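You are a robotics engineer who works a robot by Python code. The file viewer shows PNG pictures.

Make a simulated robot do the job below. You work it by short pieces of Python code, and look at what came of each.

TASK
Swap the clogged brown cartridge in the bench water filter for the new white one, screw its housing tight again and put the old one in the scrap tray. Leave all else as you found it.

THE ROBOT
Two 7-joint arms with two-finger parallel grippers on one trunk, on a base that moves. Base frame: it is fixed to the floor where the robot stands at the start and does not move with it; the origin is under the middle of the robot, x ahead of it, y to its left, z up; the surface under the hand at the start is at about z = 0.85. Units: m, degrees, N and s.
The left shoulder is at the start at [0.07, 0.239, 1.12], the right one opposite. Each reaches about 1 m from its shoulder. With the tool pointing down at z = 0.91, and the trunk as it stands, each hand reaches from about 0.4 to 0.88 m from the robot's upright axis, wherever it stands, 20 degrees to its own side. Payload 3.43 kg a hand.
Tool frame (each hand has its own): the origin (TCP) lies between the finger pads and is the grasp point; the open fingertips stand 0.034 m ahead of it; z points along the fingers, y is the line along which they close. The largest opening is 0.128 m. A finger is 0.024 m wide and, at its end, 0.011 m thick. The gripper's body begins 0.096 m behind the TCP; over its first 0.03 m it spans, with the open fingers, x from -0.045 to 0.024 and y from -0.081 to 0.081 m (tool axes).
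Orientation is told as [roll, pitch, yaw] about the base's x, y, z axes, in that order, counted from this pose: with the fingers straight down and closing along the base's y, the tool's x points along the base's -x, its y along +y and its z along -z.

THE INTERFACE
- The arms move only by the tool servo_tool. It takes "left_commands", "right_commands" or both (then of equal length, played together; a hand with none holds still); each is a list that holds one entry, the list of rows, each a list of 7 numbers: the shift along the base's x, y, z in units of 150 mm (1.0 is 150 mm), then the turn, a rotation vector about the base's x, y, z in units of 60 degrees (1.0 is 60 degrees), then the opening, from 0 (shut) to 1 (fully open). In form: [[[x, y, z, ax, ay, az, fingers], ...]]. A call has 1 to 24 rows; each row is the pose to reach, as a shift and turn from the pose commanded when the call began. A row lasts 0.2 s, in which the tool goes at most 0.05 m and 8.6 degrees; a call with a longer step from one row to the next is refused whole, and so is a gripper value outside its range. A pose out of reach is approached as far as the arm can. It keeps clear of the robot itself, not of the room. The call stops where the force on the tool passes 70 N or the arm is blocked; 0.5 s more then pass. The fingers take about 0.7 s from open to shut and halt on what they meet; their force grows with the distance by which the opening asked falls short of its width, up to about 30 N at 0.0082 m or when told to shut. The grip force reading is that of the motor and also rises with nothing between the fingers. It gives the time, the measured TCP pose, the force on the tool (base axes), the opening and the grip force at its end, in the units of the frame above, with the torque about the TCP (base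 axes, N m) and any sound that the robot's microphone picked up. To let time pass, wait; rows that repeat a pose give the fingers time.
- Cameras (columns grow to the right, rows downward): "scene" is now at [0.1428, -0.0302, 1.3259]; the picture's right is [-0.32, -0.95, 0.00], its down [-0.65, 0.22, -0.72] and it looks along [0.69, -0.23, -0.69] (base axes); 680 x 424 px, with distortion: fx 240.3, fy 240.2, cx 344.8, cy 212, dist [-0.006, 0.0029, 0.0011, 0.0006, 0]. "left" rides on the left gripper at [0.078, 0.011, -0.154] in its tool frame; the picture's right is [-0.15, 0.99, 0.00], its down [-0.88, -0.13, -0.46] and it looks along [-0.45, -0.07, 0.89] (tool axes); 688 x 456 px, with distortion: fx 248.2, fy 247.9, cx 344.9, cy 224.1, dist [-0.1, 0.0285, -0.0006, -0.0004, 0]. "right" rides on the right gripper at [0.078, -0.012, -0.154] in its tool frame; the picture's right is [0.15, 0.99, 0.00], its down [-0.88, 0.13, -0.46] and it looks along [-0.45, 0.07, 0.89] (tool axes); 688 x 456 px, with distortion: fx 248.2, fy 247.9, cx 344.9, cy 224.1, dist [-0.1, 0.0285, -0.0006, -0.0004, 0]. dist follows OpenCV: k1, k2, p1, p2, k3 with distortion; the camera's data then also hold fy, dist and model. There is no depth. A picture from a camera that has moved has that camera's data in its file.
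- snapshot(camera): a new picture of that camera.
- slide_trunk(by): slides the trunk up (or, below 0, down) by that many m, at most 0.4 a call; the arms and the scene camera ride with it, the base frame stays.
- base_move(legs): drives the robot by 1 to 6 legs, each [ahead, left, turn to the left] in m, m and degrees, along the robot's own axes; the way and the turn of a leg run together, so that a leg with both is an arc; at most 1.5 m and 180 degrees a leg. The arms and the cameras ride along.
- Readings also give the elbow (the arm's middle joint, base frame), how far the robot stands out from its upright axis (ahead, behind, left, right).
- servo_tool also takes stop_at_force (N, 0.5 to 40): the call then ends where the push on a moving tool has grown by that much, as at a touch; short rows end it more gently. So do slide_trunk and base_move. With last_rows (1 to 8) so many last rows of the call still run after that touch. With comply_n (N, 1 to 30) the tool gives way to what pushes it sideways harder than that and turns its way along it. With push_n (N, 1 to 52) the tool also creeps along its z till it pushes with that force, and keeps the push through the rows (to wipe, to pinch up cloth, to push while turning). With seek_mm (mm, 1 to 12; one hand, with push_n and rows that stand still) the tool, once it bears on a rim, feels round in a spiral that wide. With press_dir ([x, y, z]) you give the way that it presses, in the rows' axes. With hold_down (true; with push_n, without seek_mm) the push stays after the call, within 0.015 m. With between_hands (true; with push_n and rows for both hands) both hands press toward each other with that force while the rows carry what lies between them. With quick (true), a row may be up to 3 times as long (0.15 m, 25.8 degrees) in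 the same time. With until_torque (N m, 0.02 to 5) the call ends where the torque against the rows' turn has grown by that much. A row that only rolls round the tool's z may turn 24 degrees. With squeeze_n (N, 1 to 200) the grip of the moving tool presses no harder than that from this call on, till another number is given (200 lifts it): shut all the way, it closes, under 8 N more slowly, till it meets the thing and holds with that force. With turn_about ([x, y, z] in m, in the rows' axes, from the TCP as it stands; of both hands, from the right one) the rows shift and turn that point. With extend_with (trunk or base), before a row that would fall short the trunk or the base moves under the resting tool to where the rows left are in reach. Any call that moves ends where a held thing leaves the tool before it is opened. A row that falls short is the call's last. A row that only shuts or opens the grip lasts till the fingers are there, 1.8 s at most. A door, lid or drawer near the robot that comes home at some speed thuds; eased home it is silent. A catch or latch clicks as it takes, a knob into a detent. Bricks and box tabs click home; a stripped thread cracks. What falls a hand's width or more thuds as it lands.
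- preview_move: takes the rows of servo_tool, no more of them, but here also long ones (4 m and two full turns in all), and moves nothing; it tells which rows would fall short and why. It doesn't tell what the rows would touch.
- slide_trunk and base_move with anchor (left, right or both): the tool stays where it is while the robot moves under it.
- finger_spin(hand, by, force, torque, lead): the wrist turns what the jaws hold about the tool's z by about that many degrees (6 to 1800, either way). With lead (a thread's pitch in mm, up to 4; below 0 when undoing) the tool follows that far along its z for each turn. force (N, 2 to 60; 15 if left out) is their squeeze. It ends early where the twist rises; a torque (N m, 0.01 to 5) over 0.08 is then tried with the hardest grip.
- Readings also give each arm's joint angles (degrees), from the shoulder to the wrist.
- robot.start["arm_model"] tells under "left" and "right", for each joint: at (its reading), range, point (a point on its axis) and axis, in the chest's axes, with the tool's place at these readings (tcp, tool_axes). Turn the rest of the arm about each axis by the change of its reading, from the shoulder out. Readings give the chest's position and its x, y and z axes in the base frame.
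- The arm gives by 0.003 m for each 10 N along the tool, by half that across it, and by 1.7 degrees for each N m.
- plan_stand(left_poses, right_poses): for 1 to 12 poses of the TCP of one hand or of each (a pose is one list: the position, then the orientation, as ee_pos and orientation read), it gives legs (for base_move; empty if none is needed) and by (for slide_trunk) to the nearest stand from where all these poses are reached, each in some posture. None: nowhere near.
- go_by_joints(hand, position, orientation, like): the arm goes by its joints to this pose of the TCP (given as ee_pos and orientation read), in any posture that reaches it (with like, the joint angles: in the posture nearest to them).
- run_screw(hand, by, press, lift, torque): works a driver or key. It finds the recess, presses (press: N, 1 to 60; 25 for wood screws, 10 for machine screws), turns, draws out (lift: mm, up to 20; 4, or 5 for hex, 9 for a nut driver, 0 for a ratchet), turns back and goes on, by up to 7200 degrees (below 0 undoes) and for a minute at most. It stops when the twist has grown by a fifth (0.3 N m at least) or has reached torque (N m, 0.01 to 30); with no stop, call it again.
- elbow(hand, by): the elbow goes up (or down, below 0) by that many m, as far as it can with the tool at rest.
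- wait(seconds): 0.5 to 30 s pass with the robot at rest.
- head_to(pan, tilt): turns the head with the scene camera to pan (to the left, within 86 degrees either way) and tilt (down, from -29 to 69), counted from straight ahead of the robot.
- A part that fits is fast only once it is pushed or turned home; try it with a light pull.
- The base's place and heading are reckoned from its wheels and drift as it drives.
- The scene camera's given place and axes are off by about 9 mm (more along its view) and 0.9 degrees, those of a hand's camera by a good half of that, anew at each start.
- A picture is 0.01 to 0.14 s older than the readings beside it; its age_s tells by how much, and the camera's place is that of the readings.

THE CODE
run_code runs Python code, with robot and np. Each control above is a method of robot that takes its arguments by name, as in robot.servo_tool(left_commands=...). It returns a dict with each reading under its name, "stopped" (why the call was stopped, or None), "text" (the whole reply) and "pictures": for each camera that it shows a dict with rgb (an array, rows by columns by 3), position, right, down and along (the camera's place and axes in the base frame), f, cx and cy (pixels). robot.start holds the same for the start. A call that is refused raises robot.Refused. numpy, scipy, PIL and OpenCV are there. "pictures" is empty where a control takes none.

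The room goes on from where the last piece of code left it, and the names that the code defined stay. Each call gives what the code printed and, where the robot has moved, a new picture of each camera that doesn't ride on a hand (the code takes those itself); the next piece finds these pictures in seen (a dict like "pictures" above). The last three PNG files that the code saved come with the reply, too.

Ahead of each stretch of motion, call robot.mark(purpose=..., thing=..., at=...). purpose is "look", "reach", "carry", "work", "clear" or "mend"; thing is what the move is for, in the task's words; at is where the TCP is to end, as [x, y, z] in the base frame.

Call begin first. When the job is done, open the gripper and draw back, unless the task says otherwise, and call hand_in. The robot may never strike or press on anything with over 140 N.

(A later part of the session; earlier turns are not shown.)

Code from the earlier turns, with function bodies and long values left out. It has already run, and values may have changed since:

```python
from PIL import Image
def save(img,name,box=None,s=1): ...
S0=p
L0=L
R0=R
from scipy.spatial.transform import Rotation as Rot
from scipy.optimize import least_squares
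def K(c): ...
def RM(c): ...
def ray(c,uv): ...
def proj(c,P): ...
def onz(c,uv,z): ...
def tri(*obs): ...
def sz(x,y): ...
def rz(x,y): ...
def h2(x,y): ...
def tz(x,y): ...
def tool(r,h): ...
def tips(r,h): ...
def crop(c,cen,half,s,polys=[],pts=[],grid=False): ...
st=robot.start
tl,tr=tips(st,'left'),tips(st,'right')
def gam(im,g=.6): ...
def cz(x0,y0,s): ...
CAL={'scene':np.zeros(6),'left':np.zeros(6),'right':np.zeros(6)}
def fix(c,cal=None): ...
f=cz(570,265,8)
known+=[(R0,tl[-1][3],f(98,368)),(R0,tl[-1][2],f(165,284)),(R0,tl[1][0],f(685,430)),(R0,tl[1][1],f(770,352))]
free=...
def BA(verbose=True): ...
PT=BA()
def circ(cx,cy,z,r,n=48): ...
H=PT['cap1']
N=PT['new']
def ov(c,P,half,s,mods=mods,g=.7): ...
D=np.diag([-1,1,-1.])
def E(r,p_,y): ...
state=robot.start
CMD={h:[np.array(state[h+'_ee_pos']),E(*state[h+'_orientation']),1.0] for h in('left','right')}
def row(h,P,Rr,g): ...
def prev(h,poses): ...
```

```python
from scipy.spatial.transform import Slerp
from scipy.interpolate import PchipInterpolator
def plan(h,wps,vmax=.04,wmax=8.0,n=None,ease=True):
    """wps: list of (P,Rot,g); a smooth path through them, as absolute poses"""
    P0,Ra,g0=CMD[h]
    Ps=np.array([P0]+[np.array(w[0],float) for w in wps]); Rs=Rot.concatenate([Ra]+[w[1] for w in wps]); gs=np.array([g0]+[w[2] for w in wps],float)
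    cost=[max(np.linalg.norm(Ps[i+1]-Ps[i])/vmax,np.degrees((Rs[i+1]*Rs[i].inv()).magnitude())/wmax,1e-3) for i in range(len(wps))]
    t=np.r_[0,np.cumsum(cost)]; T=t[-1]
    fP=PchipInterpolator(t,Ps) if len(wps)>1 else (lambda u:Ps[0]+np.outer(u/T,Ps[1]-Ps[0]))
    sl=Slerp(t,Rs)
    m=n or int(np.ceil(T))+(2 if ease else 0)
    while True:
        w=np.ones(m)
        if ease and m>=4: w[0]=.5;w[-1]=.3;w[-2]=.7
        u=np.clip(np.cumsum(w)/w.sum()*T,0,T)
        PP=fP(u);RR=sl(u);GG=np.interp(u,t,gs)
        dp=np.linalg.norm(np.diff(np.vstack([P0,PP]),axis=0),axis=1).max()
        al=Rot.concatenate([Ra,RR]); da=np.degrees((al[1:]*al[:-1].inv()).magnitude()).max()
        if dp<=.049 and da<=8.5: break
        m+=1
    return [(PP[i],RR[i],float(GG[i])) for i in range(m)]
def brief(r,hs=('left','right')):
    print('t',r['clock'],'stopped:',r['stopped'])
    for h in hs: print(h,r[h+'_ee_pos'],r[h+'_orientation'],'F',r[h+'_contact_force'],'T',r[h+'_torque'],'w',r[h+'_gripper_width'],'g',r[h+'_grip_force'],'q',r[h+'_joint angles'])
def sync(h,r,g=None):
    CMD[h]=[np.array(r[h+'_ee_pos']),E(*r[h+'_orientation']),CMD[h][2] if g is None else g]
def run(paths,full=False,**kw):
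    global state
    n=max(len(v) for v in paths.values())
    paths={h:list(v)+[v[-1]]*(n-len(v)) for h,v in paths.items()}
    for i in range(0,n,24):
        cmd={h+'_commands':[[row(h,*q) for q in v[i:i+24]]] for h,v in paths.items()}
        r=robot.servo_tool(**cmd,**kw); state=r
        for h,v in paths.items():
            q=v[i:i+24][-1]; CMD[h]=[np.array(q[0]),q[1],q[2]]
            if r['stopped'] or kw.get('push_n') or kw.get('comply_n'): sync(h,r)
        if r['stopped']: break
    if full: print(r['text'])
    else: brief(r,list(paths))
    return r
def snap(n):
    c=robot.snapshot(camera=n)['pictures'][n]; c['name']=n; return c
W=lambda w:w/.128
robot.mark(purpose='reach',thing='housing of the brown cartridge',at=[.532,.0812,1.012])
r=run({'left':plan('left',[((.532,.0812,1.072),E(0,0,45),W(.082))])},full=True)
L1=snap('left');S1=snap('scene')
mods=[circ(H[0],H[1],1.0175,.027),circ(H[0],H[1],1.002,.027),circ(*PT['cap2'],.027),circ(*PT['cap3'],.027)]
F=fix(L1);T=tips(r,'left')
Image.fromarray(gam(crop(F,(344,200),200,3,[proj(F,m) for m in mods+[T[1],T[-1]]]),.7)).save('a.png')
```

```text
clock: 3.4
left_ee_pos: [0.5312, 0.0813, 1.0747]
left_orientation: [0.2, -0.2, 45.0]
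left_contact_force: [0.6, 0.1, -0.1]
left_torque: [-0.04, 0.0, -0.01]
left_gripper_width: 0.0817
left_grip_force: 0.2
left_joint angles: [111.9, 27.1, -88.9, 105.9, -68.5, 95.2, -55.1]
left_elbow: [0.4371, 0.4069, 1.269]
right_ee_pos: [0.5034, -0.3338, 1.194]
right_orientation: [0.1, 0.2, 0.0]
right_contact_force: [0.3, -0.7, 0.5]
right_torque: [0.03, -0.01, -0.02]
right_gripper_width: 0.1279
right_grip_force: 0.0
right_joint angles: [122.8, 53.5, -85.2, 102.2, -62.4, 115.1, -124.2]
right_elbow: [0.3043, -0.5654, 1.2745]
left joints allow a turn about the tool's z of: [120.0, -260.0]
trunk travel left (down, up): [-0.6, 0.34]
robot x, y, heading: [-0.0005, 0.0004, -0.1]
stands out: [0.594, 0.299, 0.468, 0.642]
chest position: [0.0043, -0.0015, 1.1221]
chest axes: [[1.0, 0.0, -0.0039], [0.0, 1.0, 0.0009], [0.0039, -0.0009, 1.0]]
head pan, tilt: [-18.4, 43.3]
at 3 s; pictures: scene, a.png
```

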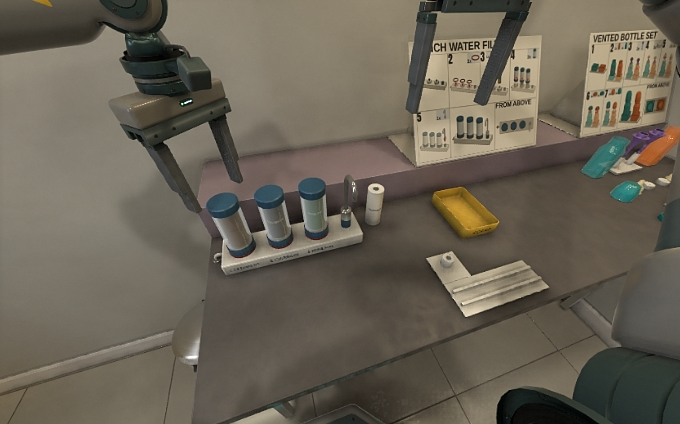

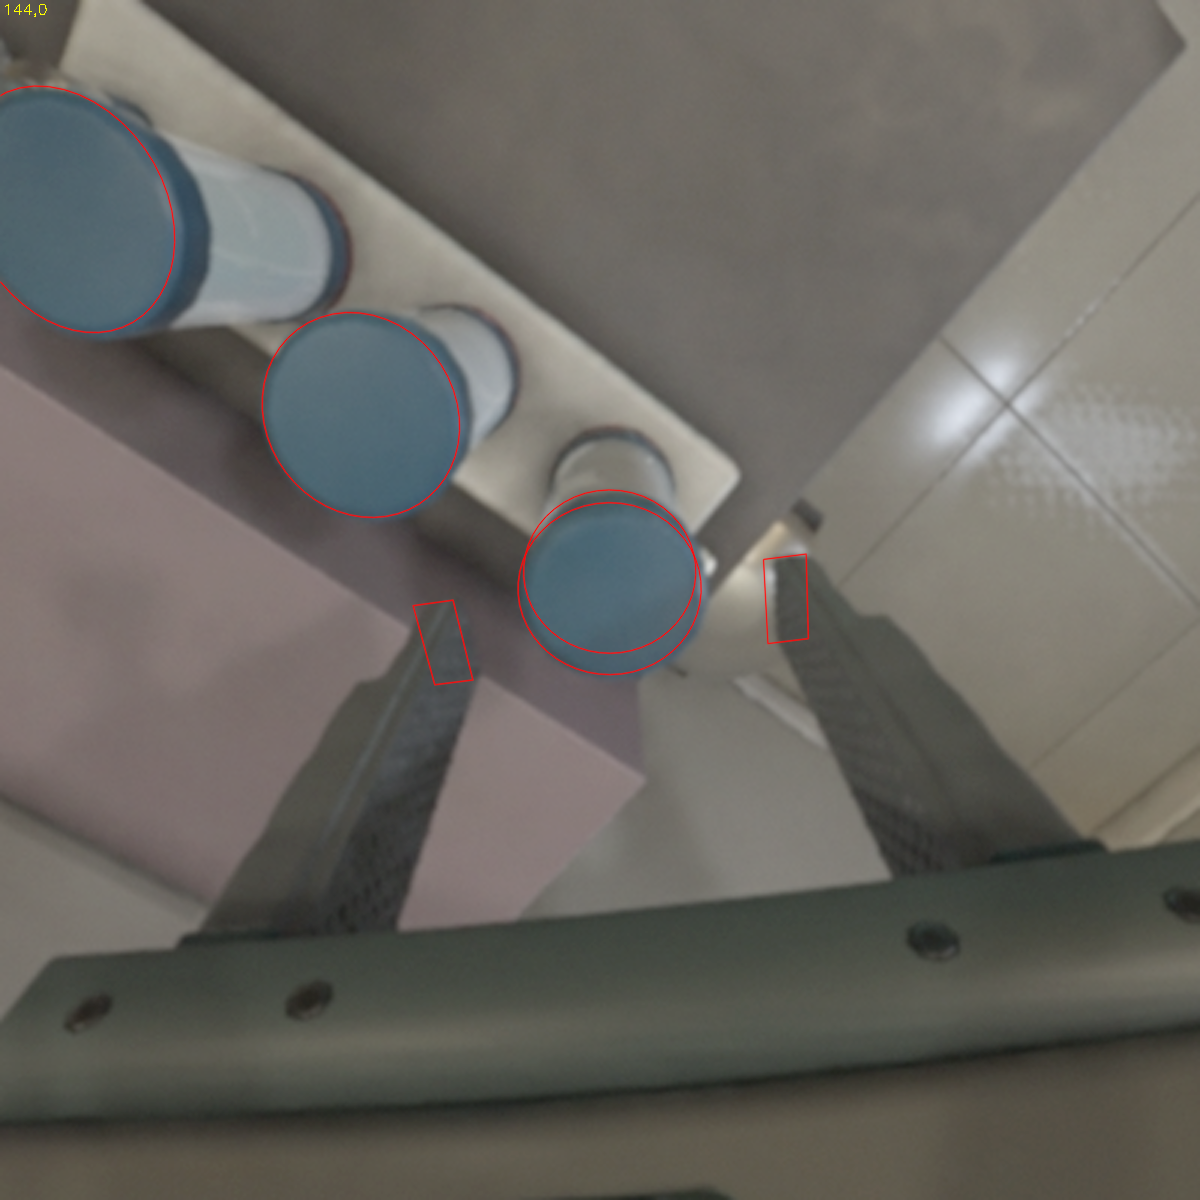

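```python
F=fix(L1)
a=gam(crop(F,(347,190),50,8,[]),.7); b=gam(crop(F,(264,138),50,8,[]),.7)
Image.fromarray(np.hstack([a,b])).save('a.png')
row1=[gam(crop(F,proj(F,T[s]).mean(0),24,10,[proj(F,T[s])]),.55) for s in(1,-1)]
Fs=fix(S1)
row1+=[gam(crop(Fs,proj(Fs,T[s]).mean(0),16,15,[proj(Fs,T[s])]),.55) for s in(1,-1)]
Image.fromarray(np.vstack([np.hstack(row1[:2]),np.hstack(row1[2:])])).save('b.png')
```

```text
at 3 s; pictures: a.png, b.png
```

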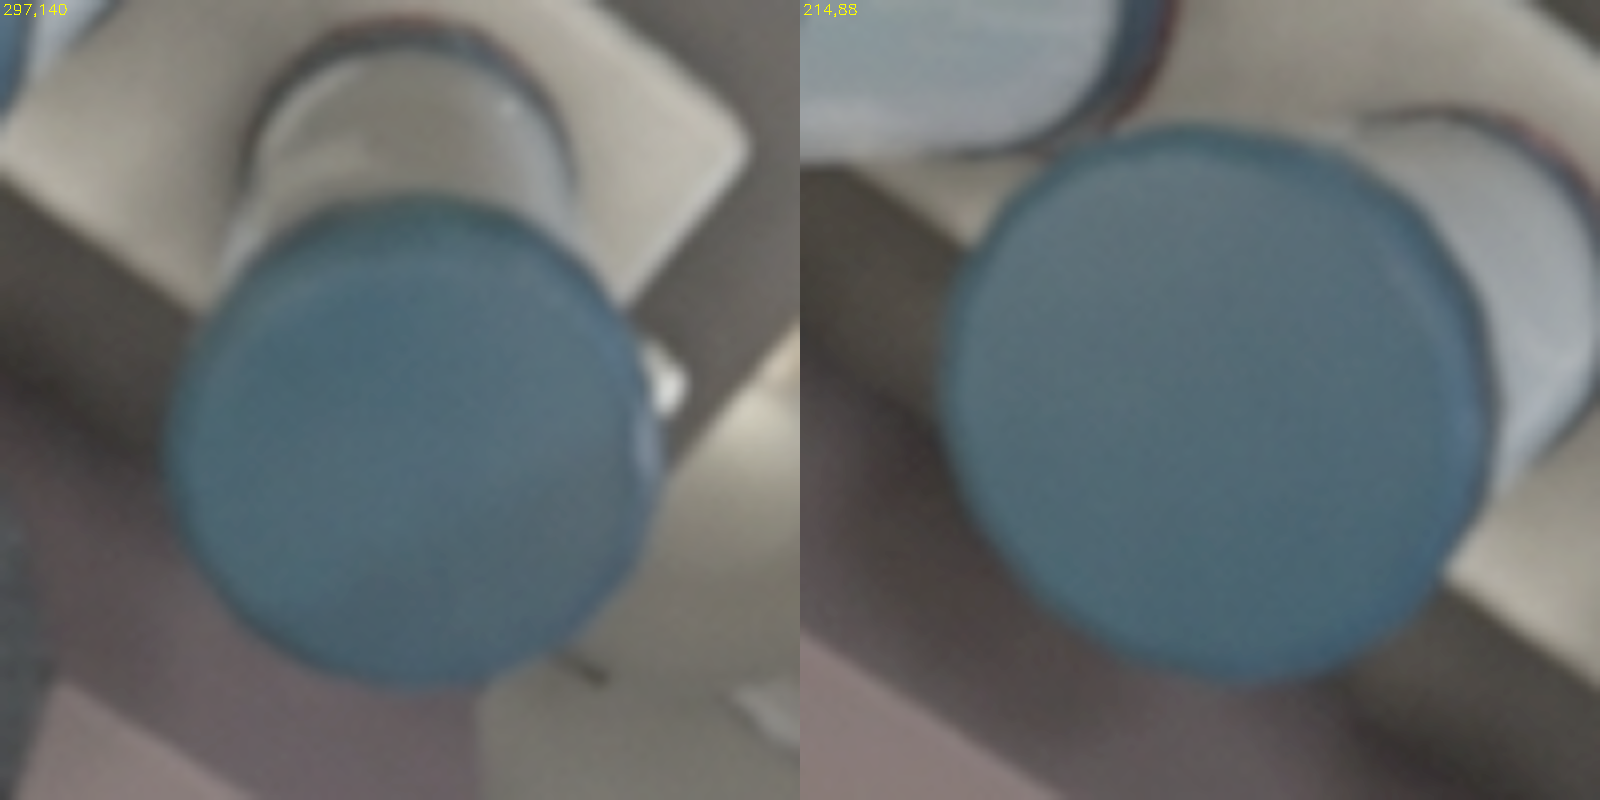

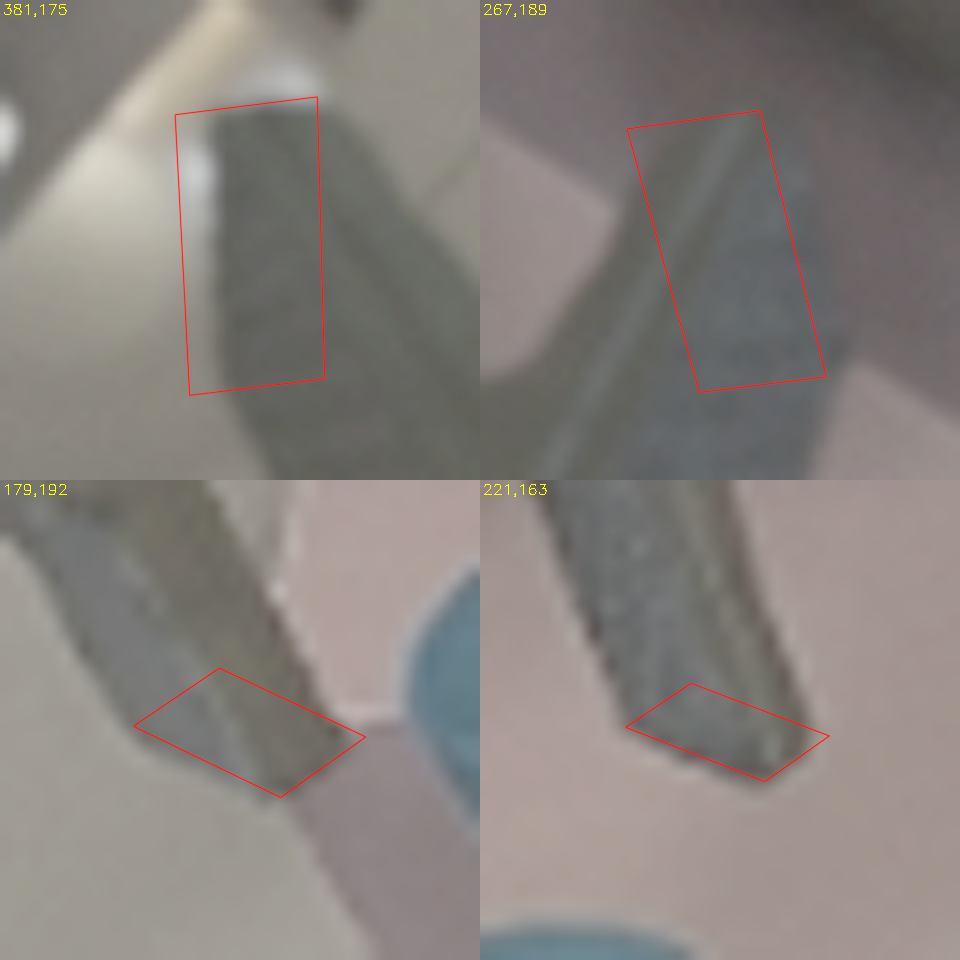

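```python
def rel(c,r,h):
    P,Rm=tool(r,h); return Rm.T@(c['position']-P),Rm.T@RM(c)
MT={'left':rel(L0,st,'left'),'right':rel(R0,st,'right')}
print(MT['left'][0],rel(L1,r,'left')[0],Rot.from_matrix(MT['left'][1].T@rel(L1,r,'left')[1]).as_rotvec(degrees=True))
def tcp_of(c):
    t,Rc=MT[c['name']]; Rm=RM(c)@Rc.T; return c['position']-Rm@t,Rm
def show_tcp(c):
    P,Rm=tcp_of(c); print(P.round(4),Rot.from_matrix(Rm@D).as_euler('xyz',degrees=True).round(2))
show_tcp(L1)
for i in range(3):
    c=snap('left'); show_tcp(c); print(c['position'],c['age_s'])
print(robot.snapshot(camera='left')['text'])
```

```text
[ 0.07797023  0.01       -0.15476415] [ 0.07767146  0.01312144 -0.15322719] [ 0.00918587 -0.22507881 -0.01633957]
[0.5296 0.0832 1.0732] [-0.   -0.16 44.91]
[0.5296 0.0832 1.0732] [-0.   -0.16 44.91]
[0.467  0.0349 1.2277] 0.025
[0.5296 0.0832 1.0732] [-0.   -0.16 44.91]
[0.467  0.0349 1.2277] 0.025
[0.5296 0.0832 1.0732] [-0.   -0.16 44.91]
[0.467  0.0349 1.2277] 0.025
taken
at 3 s; pictures: none, as the robot has not moved
```

```python
r1=robot.wait(seconds=.5); brief(r1); print(r1['chest position'],r1['chest axes'])
c=snap('left'); show_tcp(c); print(rel(c,r1,'left')[0]); print(rel(R0,st,'right')[0]); c2=snap('right'); print(rel(c2,r1,'right')[0])
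```

```text
t 3.9 stopped: None
left [0.5311, 0.0813, 1.0747] [0.2, -0.2, 45.0] F [-0.2, -0.7, 0.1] T [-0.01, 0.01, -0.02] w 0.0817 g 0.1 q [111.9, 27.1, -88.9, 105.9, -68.4, 95.2, -55.1]
right [0.5034, -0.3339, 1.1939] [0.1, 0.2, 0.0] F [-0.4, -0.2, 0.0] T [0.02, -0.01, 0.01] w 0.1279 g 0.0 q [122.8, 53.5, -85.2, 102.2, -62.4, 115.1, -124.2]
[0.0043, -0.0015, 1.1221] [[1.0, 0.0, -0.0039], [0.0, 1.0, 0.0009], [0.0039, -0.0009, 1.0]]
[0.5296 0.0832 1.0732] [ 0.   -0.15 44.92]
[ 0.0776004   0.01305108 -0.15332719]
[ 0.07933568 -0.0121     -0.153324  ]
[ 0.07923603 -0.01193221 -0.15344541]
at 4 s; pictures: scene
```

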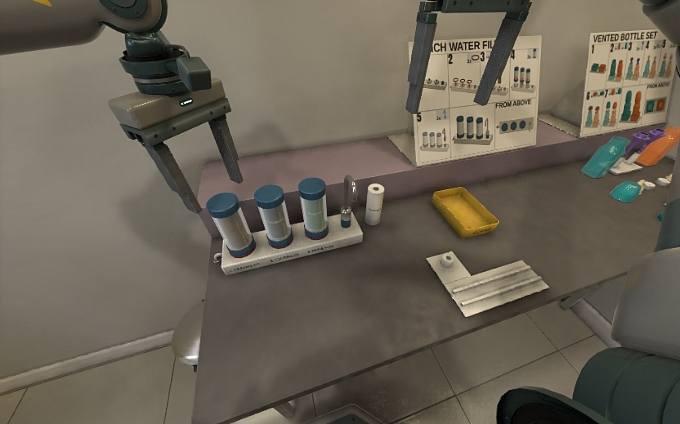

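```python
G=CMD['left'][0]+np.array([.002,-.0007,-.063])
pth=plan('left',[(G,E(0,0,45),W(.066))],vmax=.025)
pth+=[(G,E(0,0,45),0.0)]
r=run({'left':pth},full=True)
L2=snap('left');S2=snap('scene');show_tcp(L2)
save(L2,'a.png',(200,100,500,400),3); save(S2,'b.png',(170,140,400,300),5)
```

```text
clock: 6.2
left_ee_pos: [0.5326, 0.0795, 1.0115]
left_orientation: [0.2, -0.1, 45.0]
left_contact_force: [-1.3, -1.0, 0.2]
left_torque: [-0.01, 0.2, 0.0]
left_gripper_width: 0.0555
left_grip_force: 30.2
left_joint angles: [107.3, 27.5, -92.1, 109.3, -73.6, 90.6, -53.4]
left_elbow: [0.4454, 0.4092, 1.2362]
right_ee_pos: [0.5032, -0.3341, 1.194]
right_orientation: [0.1, 0.2, 0.0]
right_contact_force: [-0.1, 0.5, -0.4]
right_torque: [0.01, -0.01, 0.0]
right_gripper_width: 0.1279
right_grip_force: 0.1
right_joint angles: [122.8, 53.5, -85.1, 102.1, -62.3, 115.1, -124.2]
right_elbow: [0.3038, -0.5634, 1.2768]
left joints allow a turn about the tool's z of: [120.0, -260.0]
trunk travel left (down, up): [-0.6, 0.34]
robot x, y, heading: [-0.0005, 0.0004, -0.1]
stands out: [0.595, 0.299, 0.472, 0.642]
chest position: [0.0033, -0.0019, 1.1204]
chest axes: [[1.0, 0.0, -0.0038], [0.0, 1.0, 0.0011], [0.0038, -0.0011, 1.0]]
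head pan, tilt: [-18.4, 43.3]
[0.5305 0.0799 1.0104] [1.100e-01 3.000e-02 4.485e+01]
at 6 s; pictures: scene, a.png, b.png
```

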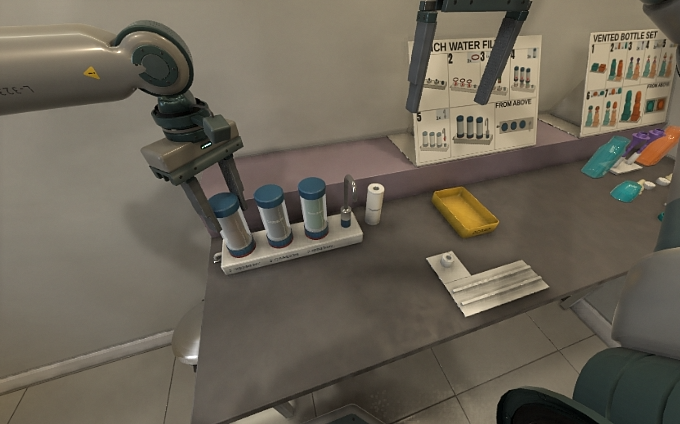

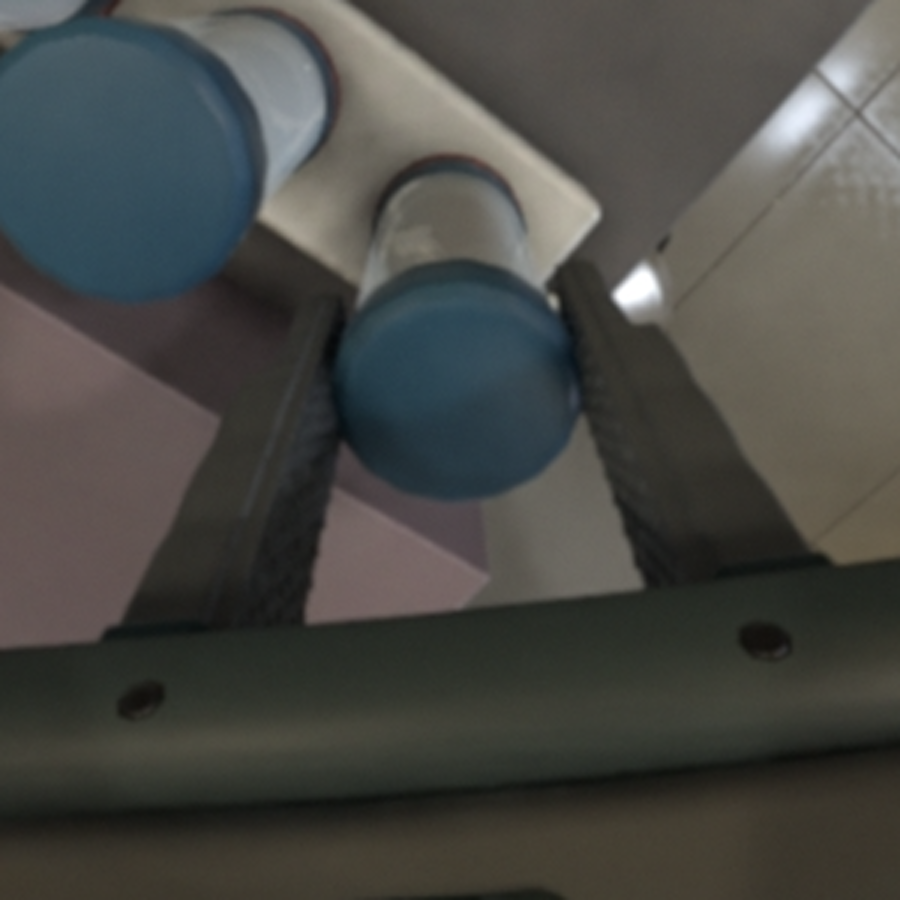

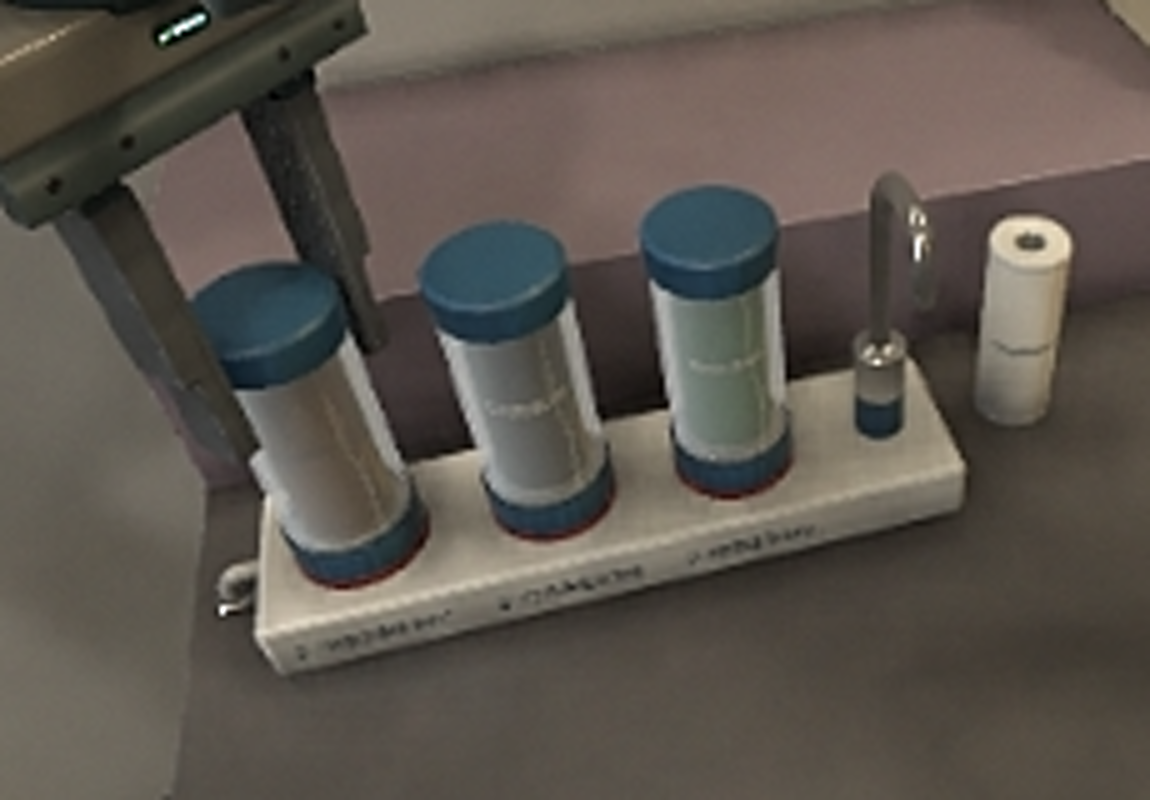

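```python
robot.mark(purpose='work',thing='housing of the brown cartridge (unscrew)',at=[.532,.08,1.012])
r=run({'left':[(G,E(0,0,45+a),0.) for a in(1.5,3.5,6)]},full=True)
S3=snap('scene');L3=snap('left')
save(np.vstack([S2['rgb'][170:290,190:400],S3['rgb'][170:290,190:400]]),'a.png',None,5)
save(L3,'b.png',(200,100,500,400),3)
```

```text
clock: 7.4
left_ee_pos: [0.5327, 0.0794, 1.0115]
left_orientation: [0.2, 0.0, 50.8]
left_contact_force: [-0.7, -1.4, 1.1]
left_torque: [0.34, 0.56, -0.1]
left_gripper_width: 0.0555
left_grip_force: 30.2
left_joint angles: [107.6, 27.5, -92.5, 109.3, -73.4, 90.3, -47.7]
left_elbow: [0.4478, 0.4053, 1.2387]
right_ee_pos: [0.5033, -0.3341, 1.1939]
right_orientation: [0.1, 0.2, 0.0]
right_contact_force: [0.5, -0.6, -0.2]
right_torque: [-0.01, -0.01, 0.03]
right_gripper_width: 0.1279
right_grip_force: 0.0
right_joint angles: [122.8, 53.5, -85.1, 102.1, -62.3, 115.1, -124.2]
right_elbow: [0.3038, -0.5634, 1.2768]
left joints allow a turn about the tool's z of: [120.0, -250.0]
trunk travel left (down, up): [-0.6, 0.34]
robot x, y, heading: [-0.0005, 0.0004, -0.1]
stands out: [0.598, 0.299, 0.472, 0.642]
chest position: [0.0032, -0.0019, 1.1204]
chest axes: [[1.0, 0.0, -0.0037], [0.0, 1.0, 0.0011], [0.0037, -0.0011, 1.0]]
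head pan, tilt: [-18.4, 43.3]
at 7 s; pictures: scene, a.png, b.png
```

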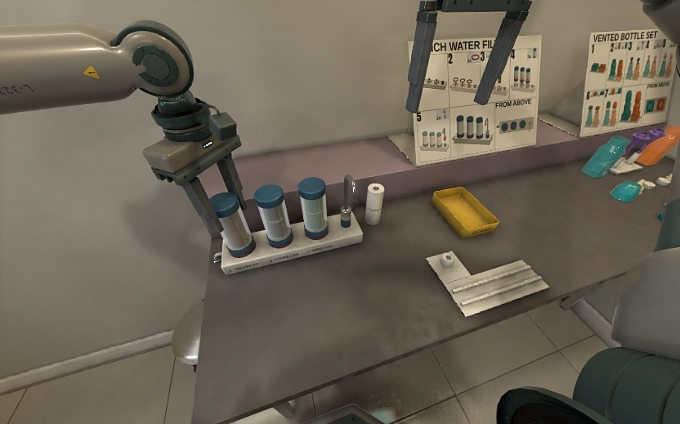

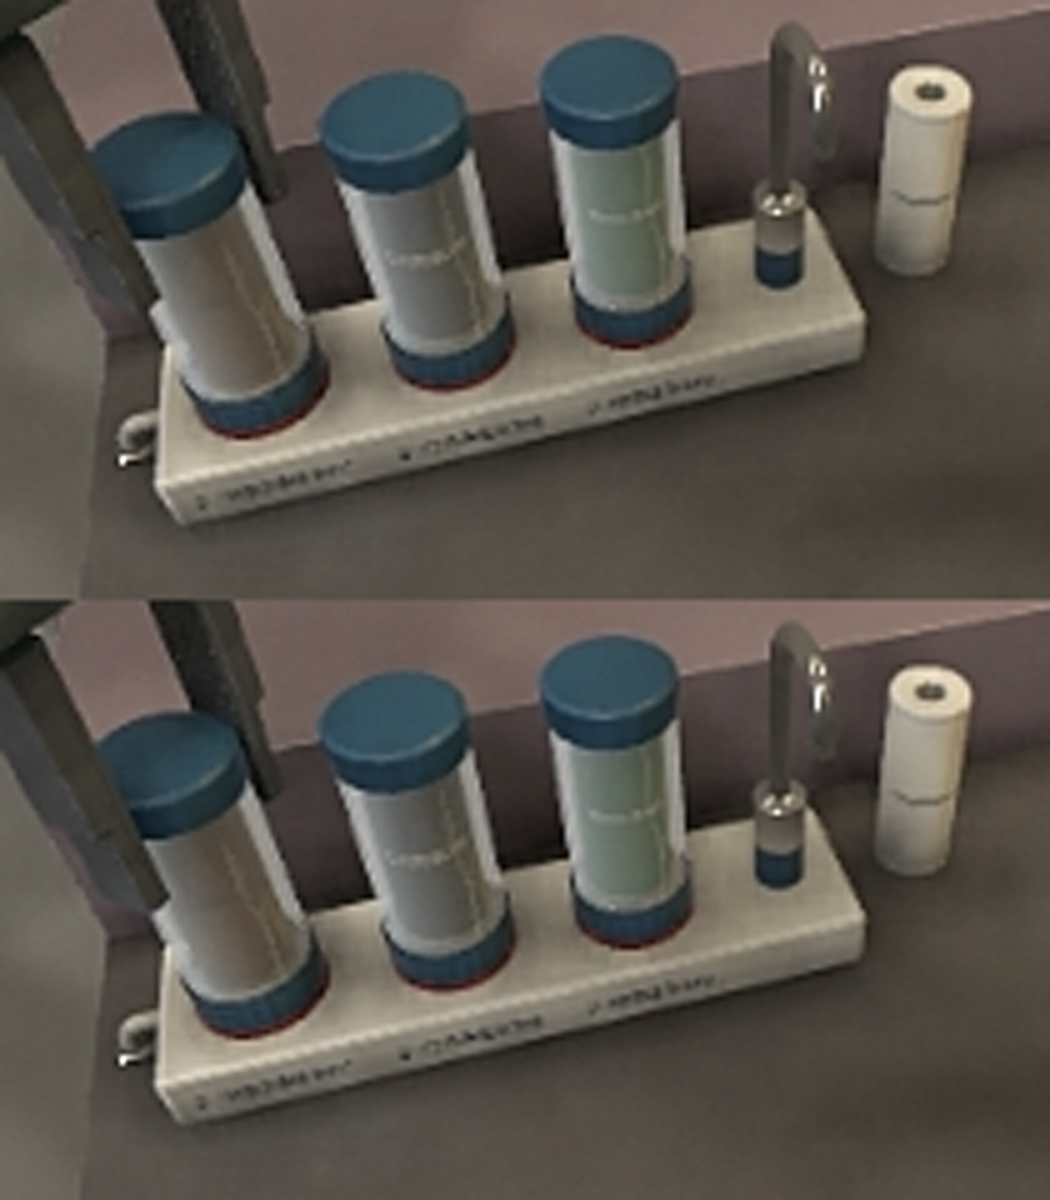

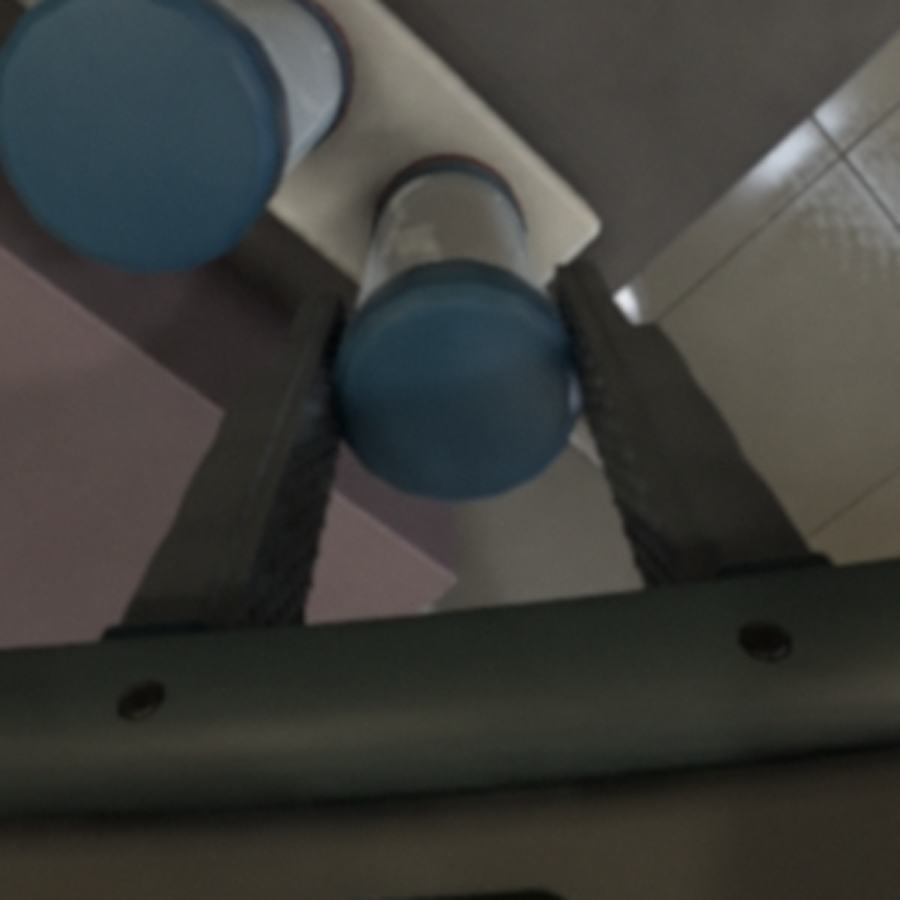

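```python
r=robot.finger_spin(hand='left',by=-1080,force=25,lead=-3); state=r; print(r['text'])
S4=snap('scene');L4=snap('left');show_tcp(L4)
save(np.vstack([S2['rgb'][170:290,190:400],S4['rgb'][170:290,190:400]]),'a.png',None,5)
save(L4,'b.png',(200,100,500,400),3)
```

```text
clock: 69.1
left_ee_pos: [0.5338, 0.081, 1.0203]
left_orientation: [-0.2, -0.3, -79.2]
left_contact_force: [-0.6, 0.2, -0.4]
left_mean force: [-0.38, 0.81, -0.27]
left_torque: [0.01, 0.03, -0.04]
left_gripper_width: 0.0707
left_grip_force: 0.1
left_joint angles: [127.1, 23.4, -117.1, 108.7, -59.9, 71.1, 172.8]
left_elbow: [0.403, 0.3821, 1.35]
right_ee_pos: [0.5034, -0.334, 1.1939]
right_orientation: [0.1, 0.2, 0.0]
right_contact_force: [0.5, -0.6, -0.1]
right_mean force: [0.02, 0.19, -0.09]
right_torque: [-0.01, -0.01, -0.04]
right_gripper_width: 0.1279
right_grip_force: 0.1
right_joint angles: [123.1, 53.3, -85.1, 101.6, -62.2, 115.5, -124.3]
right_elbow: [0.305, -0.5634, 1.2728]
trunk travel left (down, up): [-0.597, 0.343]
robot x, y, heading: [-0.0005, 0.0004, -0.1]
stands out: [0.602, 0.299, 0.459, 0.641]
chest position: [0.0043, -0.0008, 1.1167]
chest axes: [[1.0, 0.0, -0.0038], [0.0, 1.0, 0.001], [0.0038, -0.001, 1.0]]
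head pan, tilt: [-18.4, 43.3]
fingers rolled: -950.0
strokes: 6
[0.5364 0.0799 1.0187] [-6.000e-02 -1.100e-01 -7.928e+01]
at 69 s; pictures: scene, a.png, b.png
```

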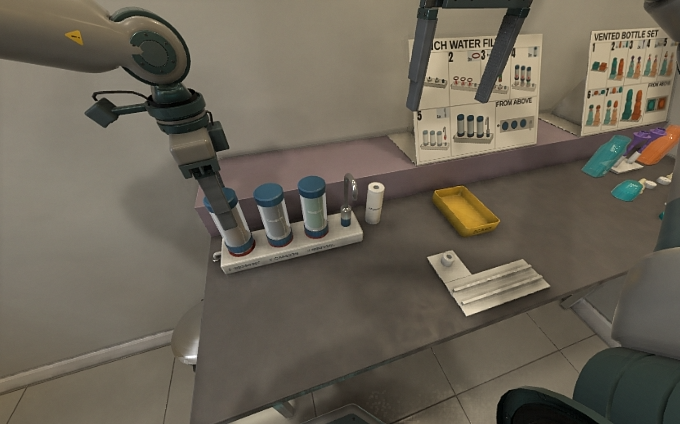

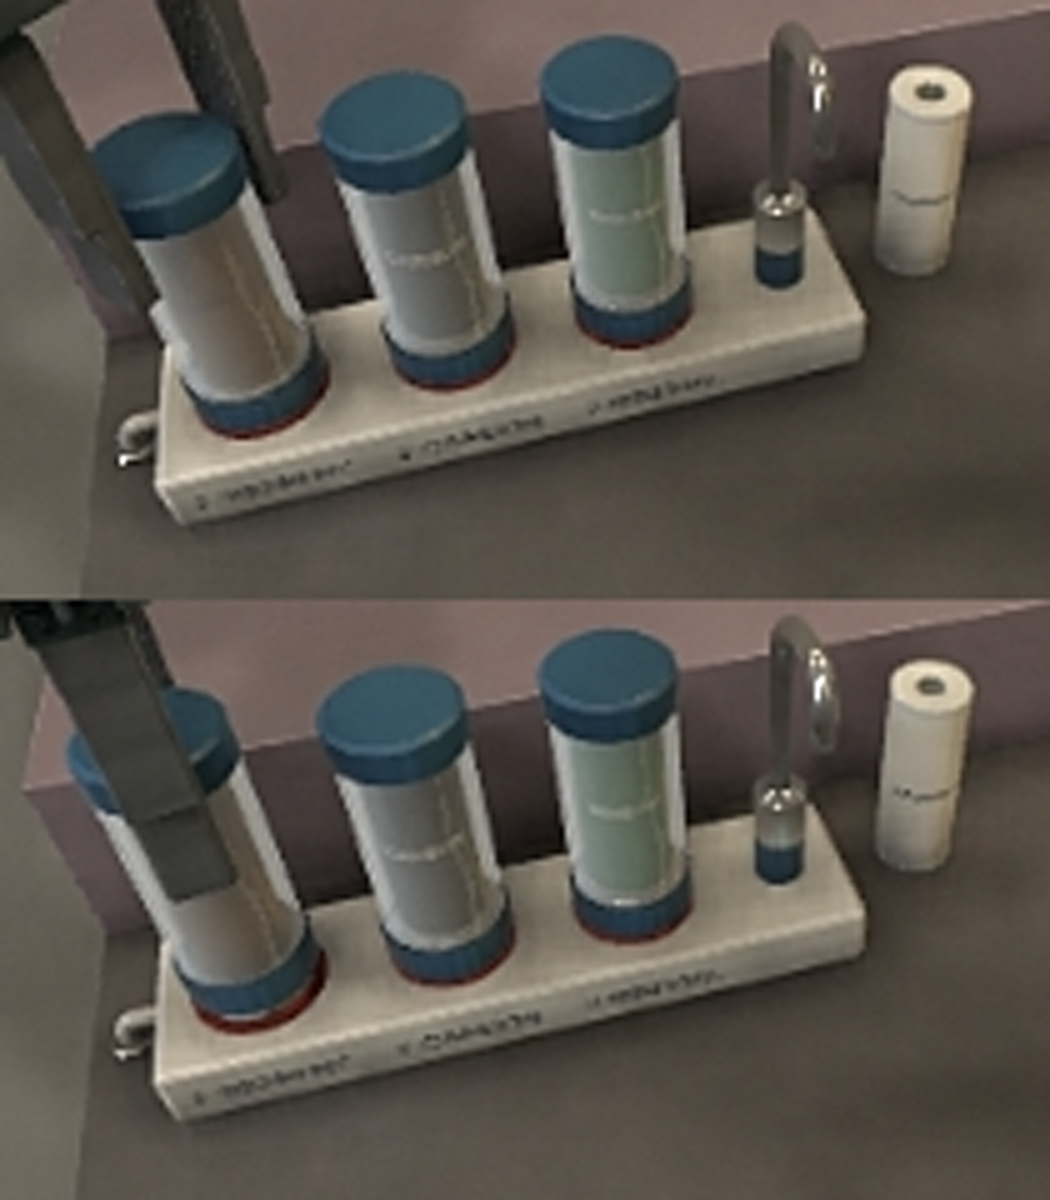

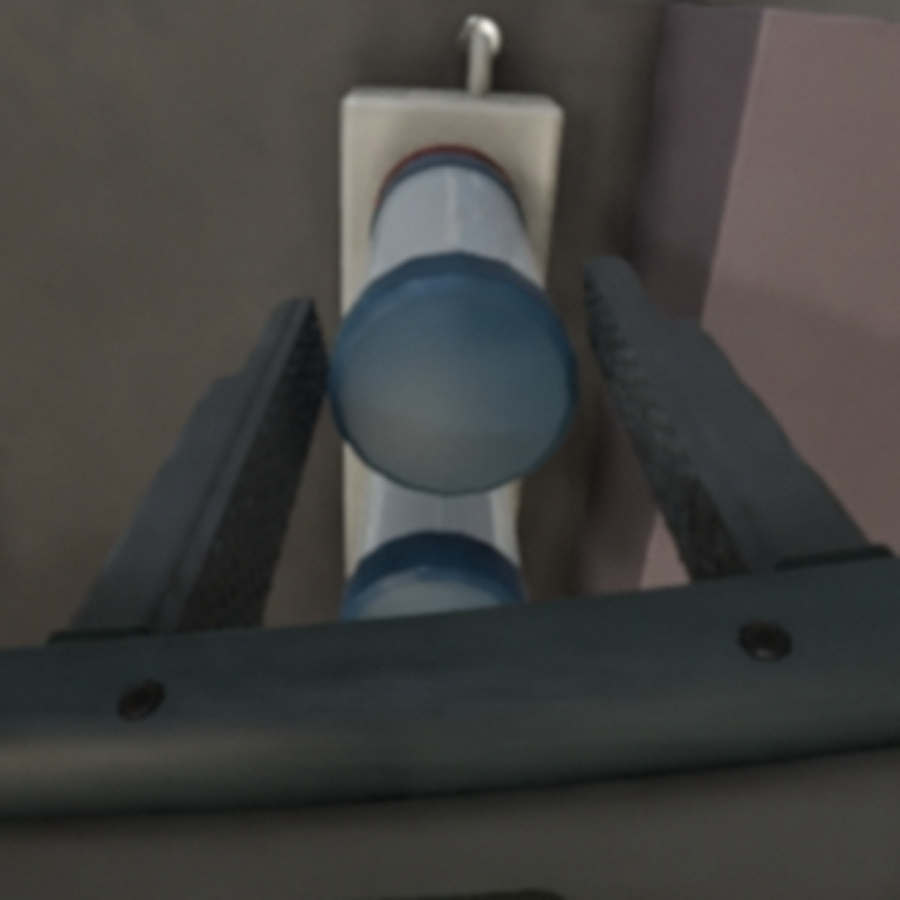

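```python
def hm(dz,H=H): return [circ(H[0],H[1],1.017+dz,.0275),circ(H[0],H[1],.882+dz,.0275),circ(H[0],H[1],.897+dz,.0275),circ(H[0],H[1],.880,.0275)]
a=np.hstack([ov(S0,[H[0],H[1],.95],45,8,hm(0)),ov(S4,[H[0],H[1],.95],45,8,hm(.007))])
Image.fromarray(a).save('a.png')
a=np.hstack([ov(S0,[H[0],H[1],.885],20,18,[]),ov(S4,[H[0],H[1],.885],20,18,[])])
Image.fromarray(a).save('b.png')
```

```text
at 69 s; pictures: a.png, b.png
```

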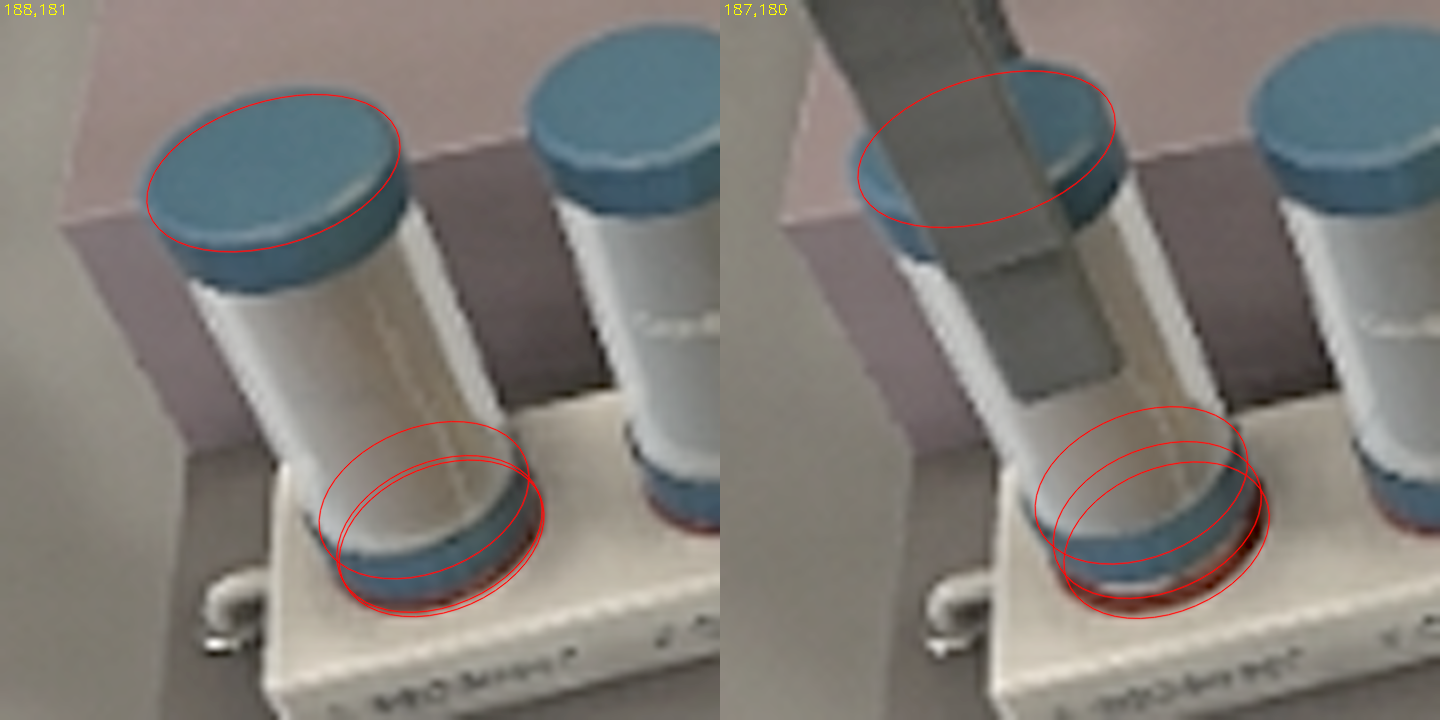

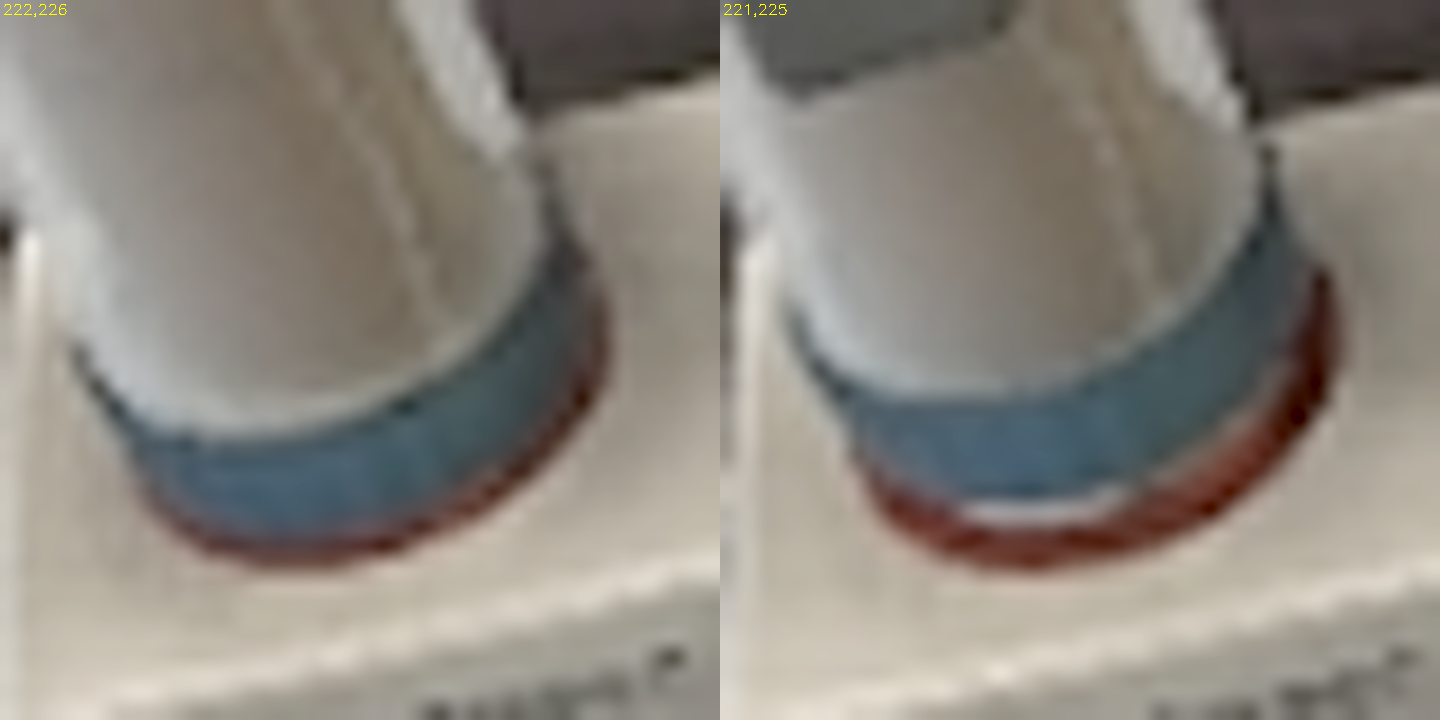

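```python
r=robot.finger_spin(hand='left',by=-720,force=25,lead=-3); state=r; print(r['text'])
S5=snap('scene');L5=snap('left');show_tcp(L5)
save(S5,'a.png',(190,150,400,290),5)
save(L5,'b.png',(200,100,500,400),3)
```

```text
clock: 99.3
left_ee_pos: [0.534, 0.0812, 1.0275]
left_orientation: [-0.2, 0.1, -79.6]
left_contact_force: [0.7, 0.2, -0.7]
left_torque: [-0.01, -0.03, 0.02]
left_gripper_width: 0.0557
left_grip_force: 23.6
left_joint angles: [126.8, 23.7, -115.6, 108.3, -59.8, 72.8, 172.8]
left_elbow: [0.4029, 0.3853, 1.3478]
right_ee_pos: [0.5034, -0.334, 1.1939]
right_orientation: [0.1, 0.2, 0.0]
right_contact_force: [-0.1, 0.0, -0.6]
right_torque: [-0.03, 0.01, -0.01]
right_gripper_width: 0.1279
right_grip_force: 0.0
right_joint angles: [123.0, 53.3, -85.1, 101.8, -62.2, 115.3, -124.3]
right_elbow: [0.3085, -0.5648, 1.274]
trunk travel left (down, up): [-0.599, 0.341]
robot x, y, heading: [-0.0005, 0.0004, -0.1]
stands out: [0.601, 0.299, 0.46, 0.641]
chest position: [0.0042, -0.0021, 1.1182]
chest axes: [[1.0, 0.0, -0.0039], [0.0, 1.0, 0.001], [0.0039, -0.001, 1.0]]
head pan, tilt: [-18.4, 43.3]
fingers rolled: -360.0
strokes: 3
stopped: it has come off its thread and is still held
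[0.5345 0.0815 1.0271] [ -0.31   0.19 -79.5 ]
at 99 s; pictures: scene, a.png, b.png
```

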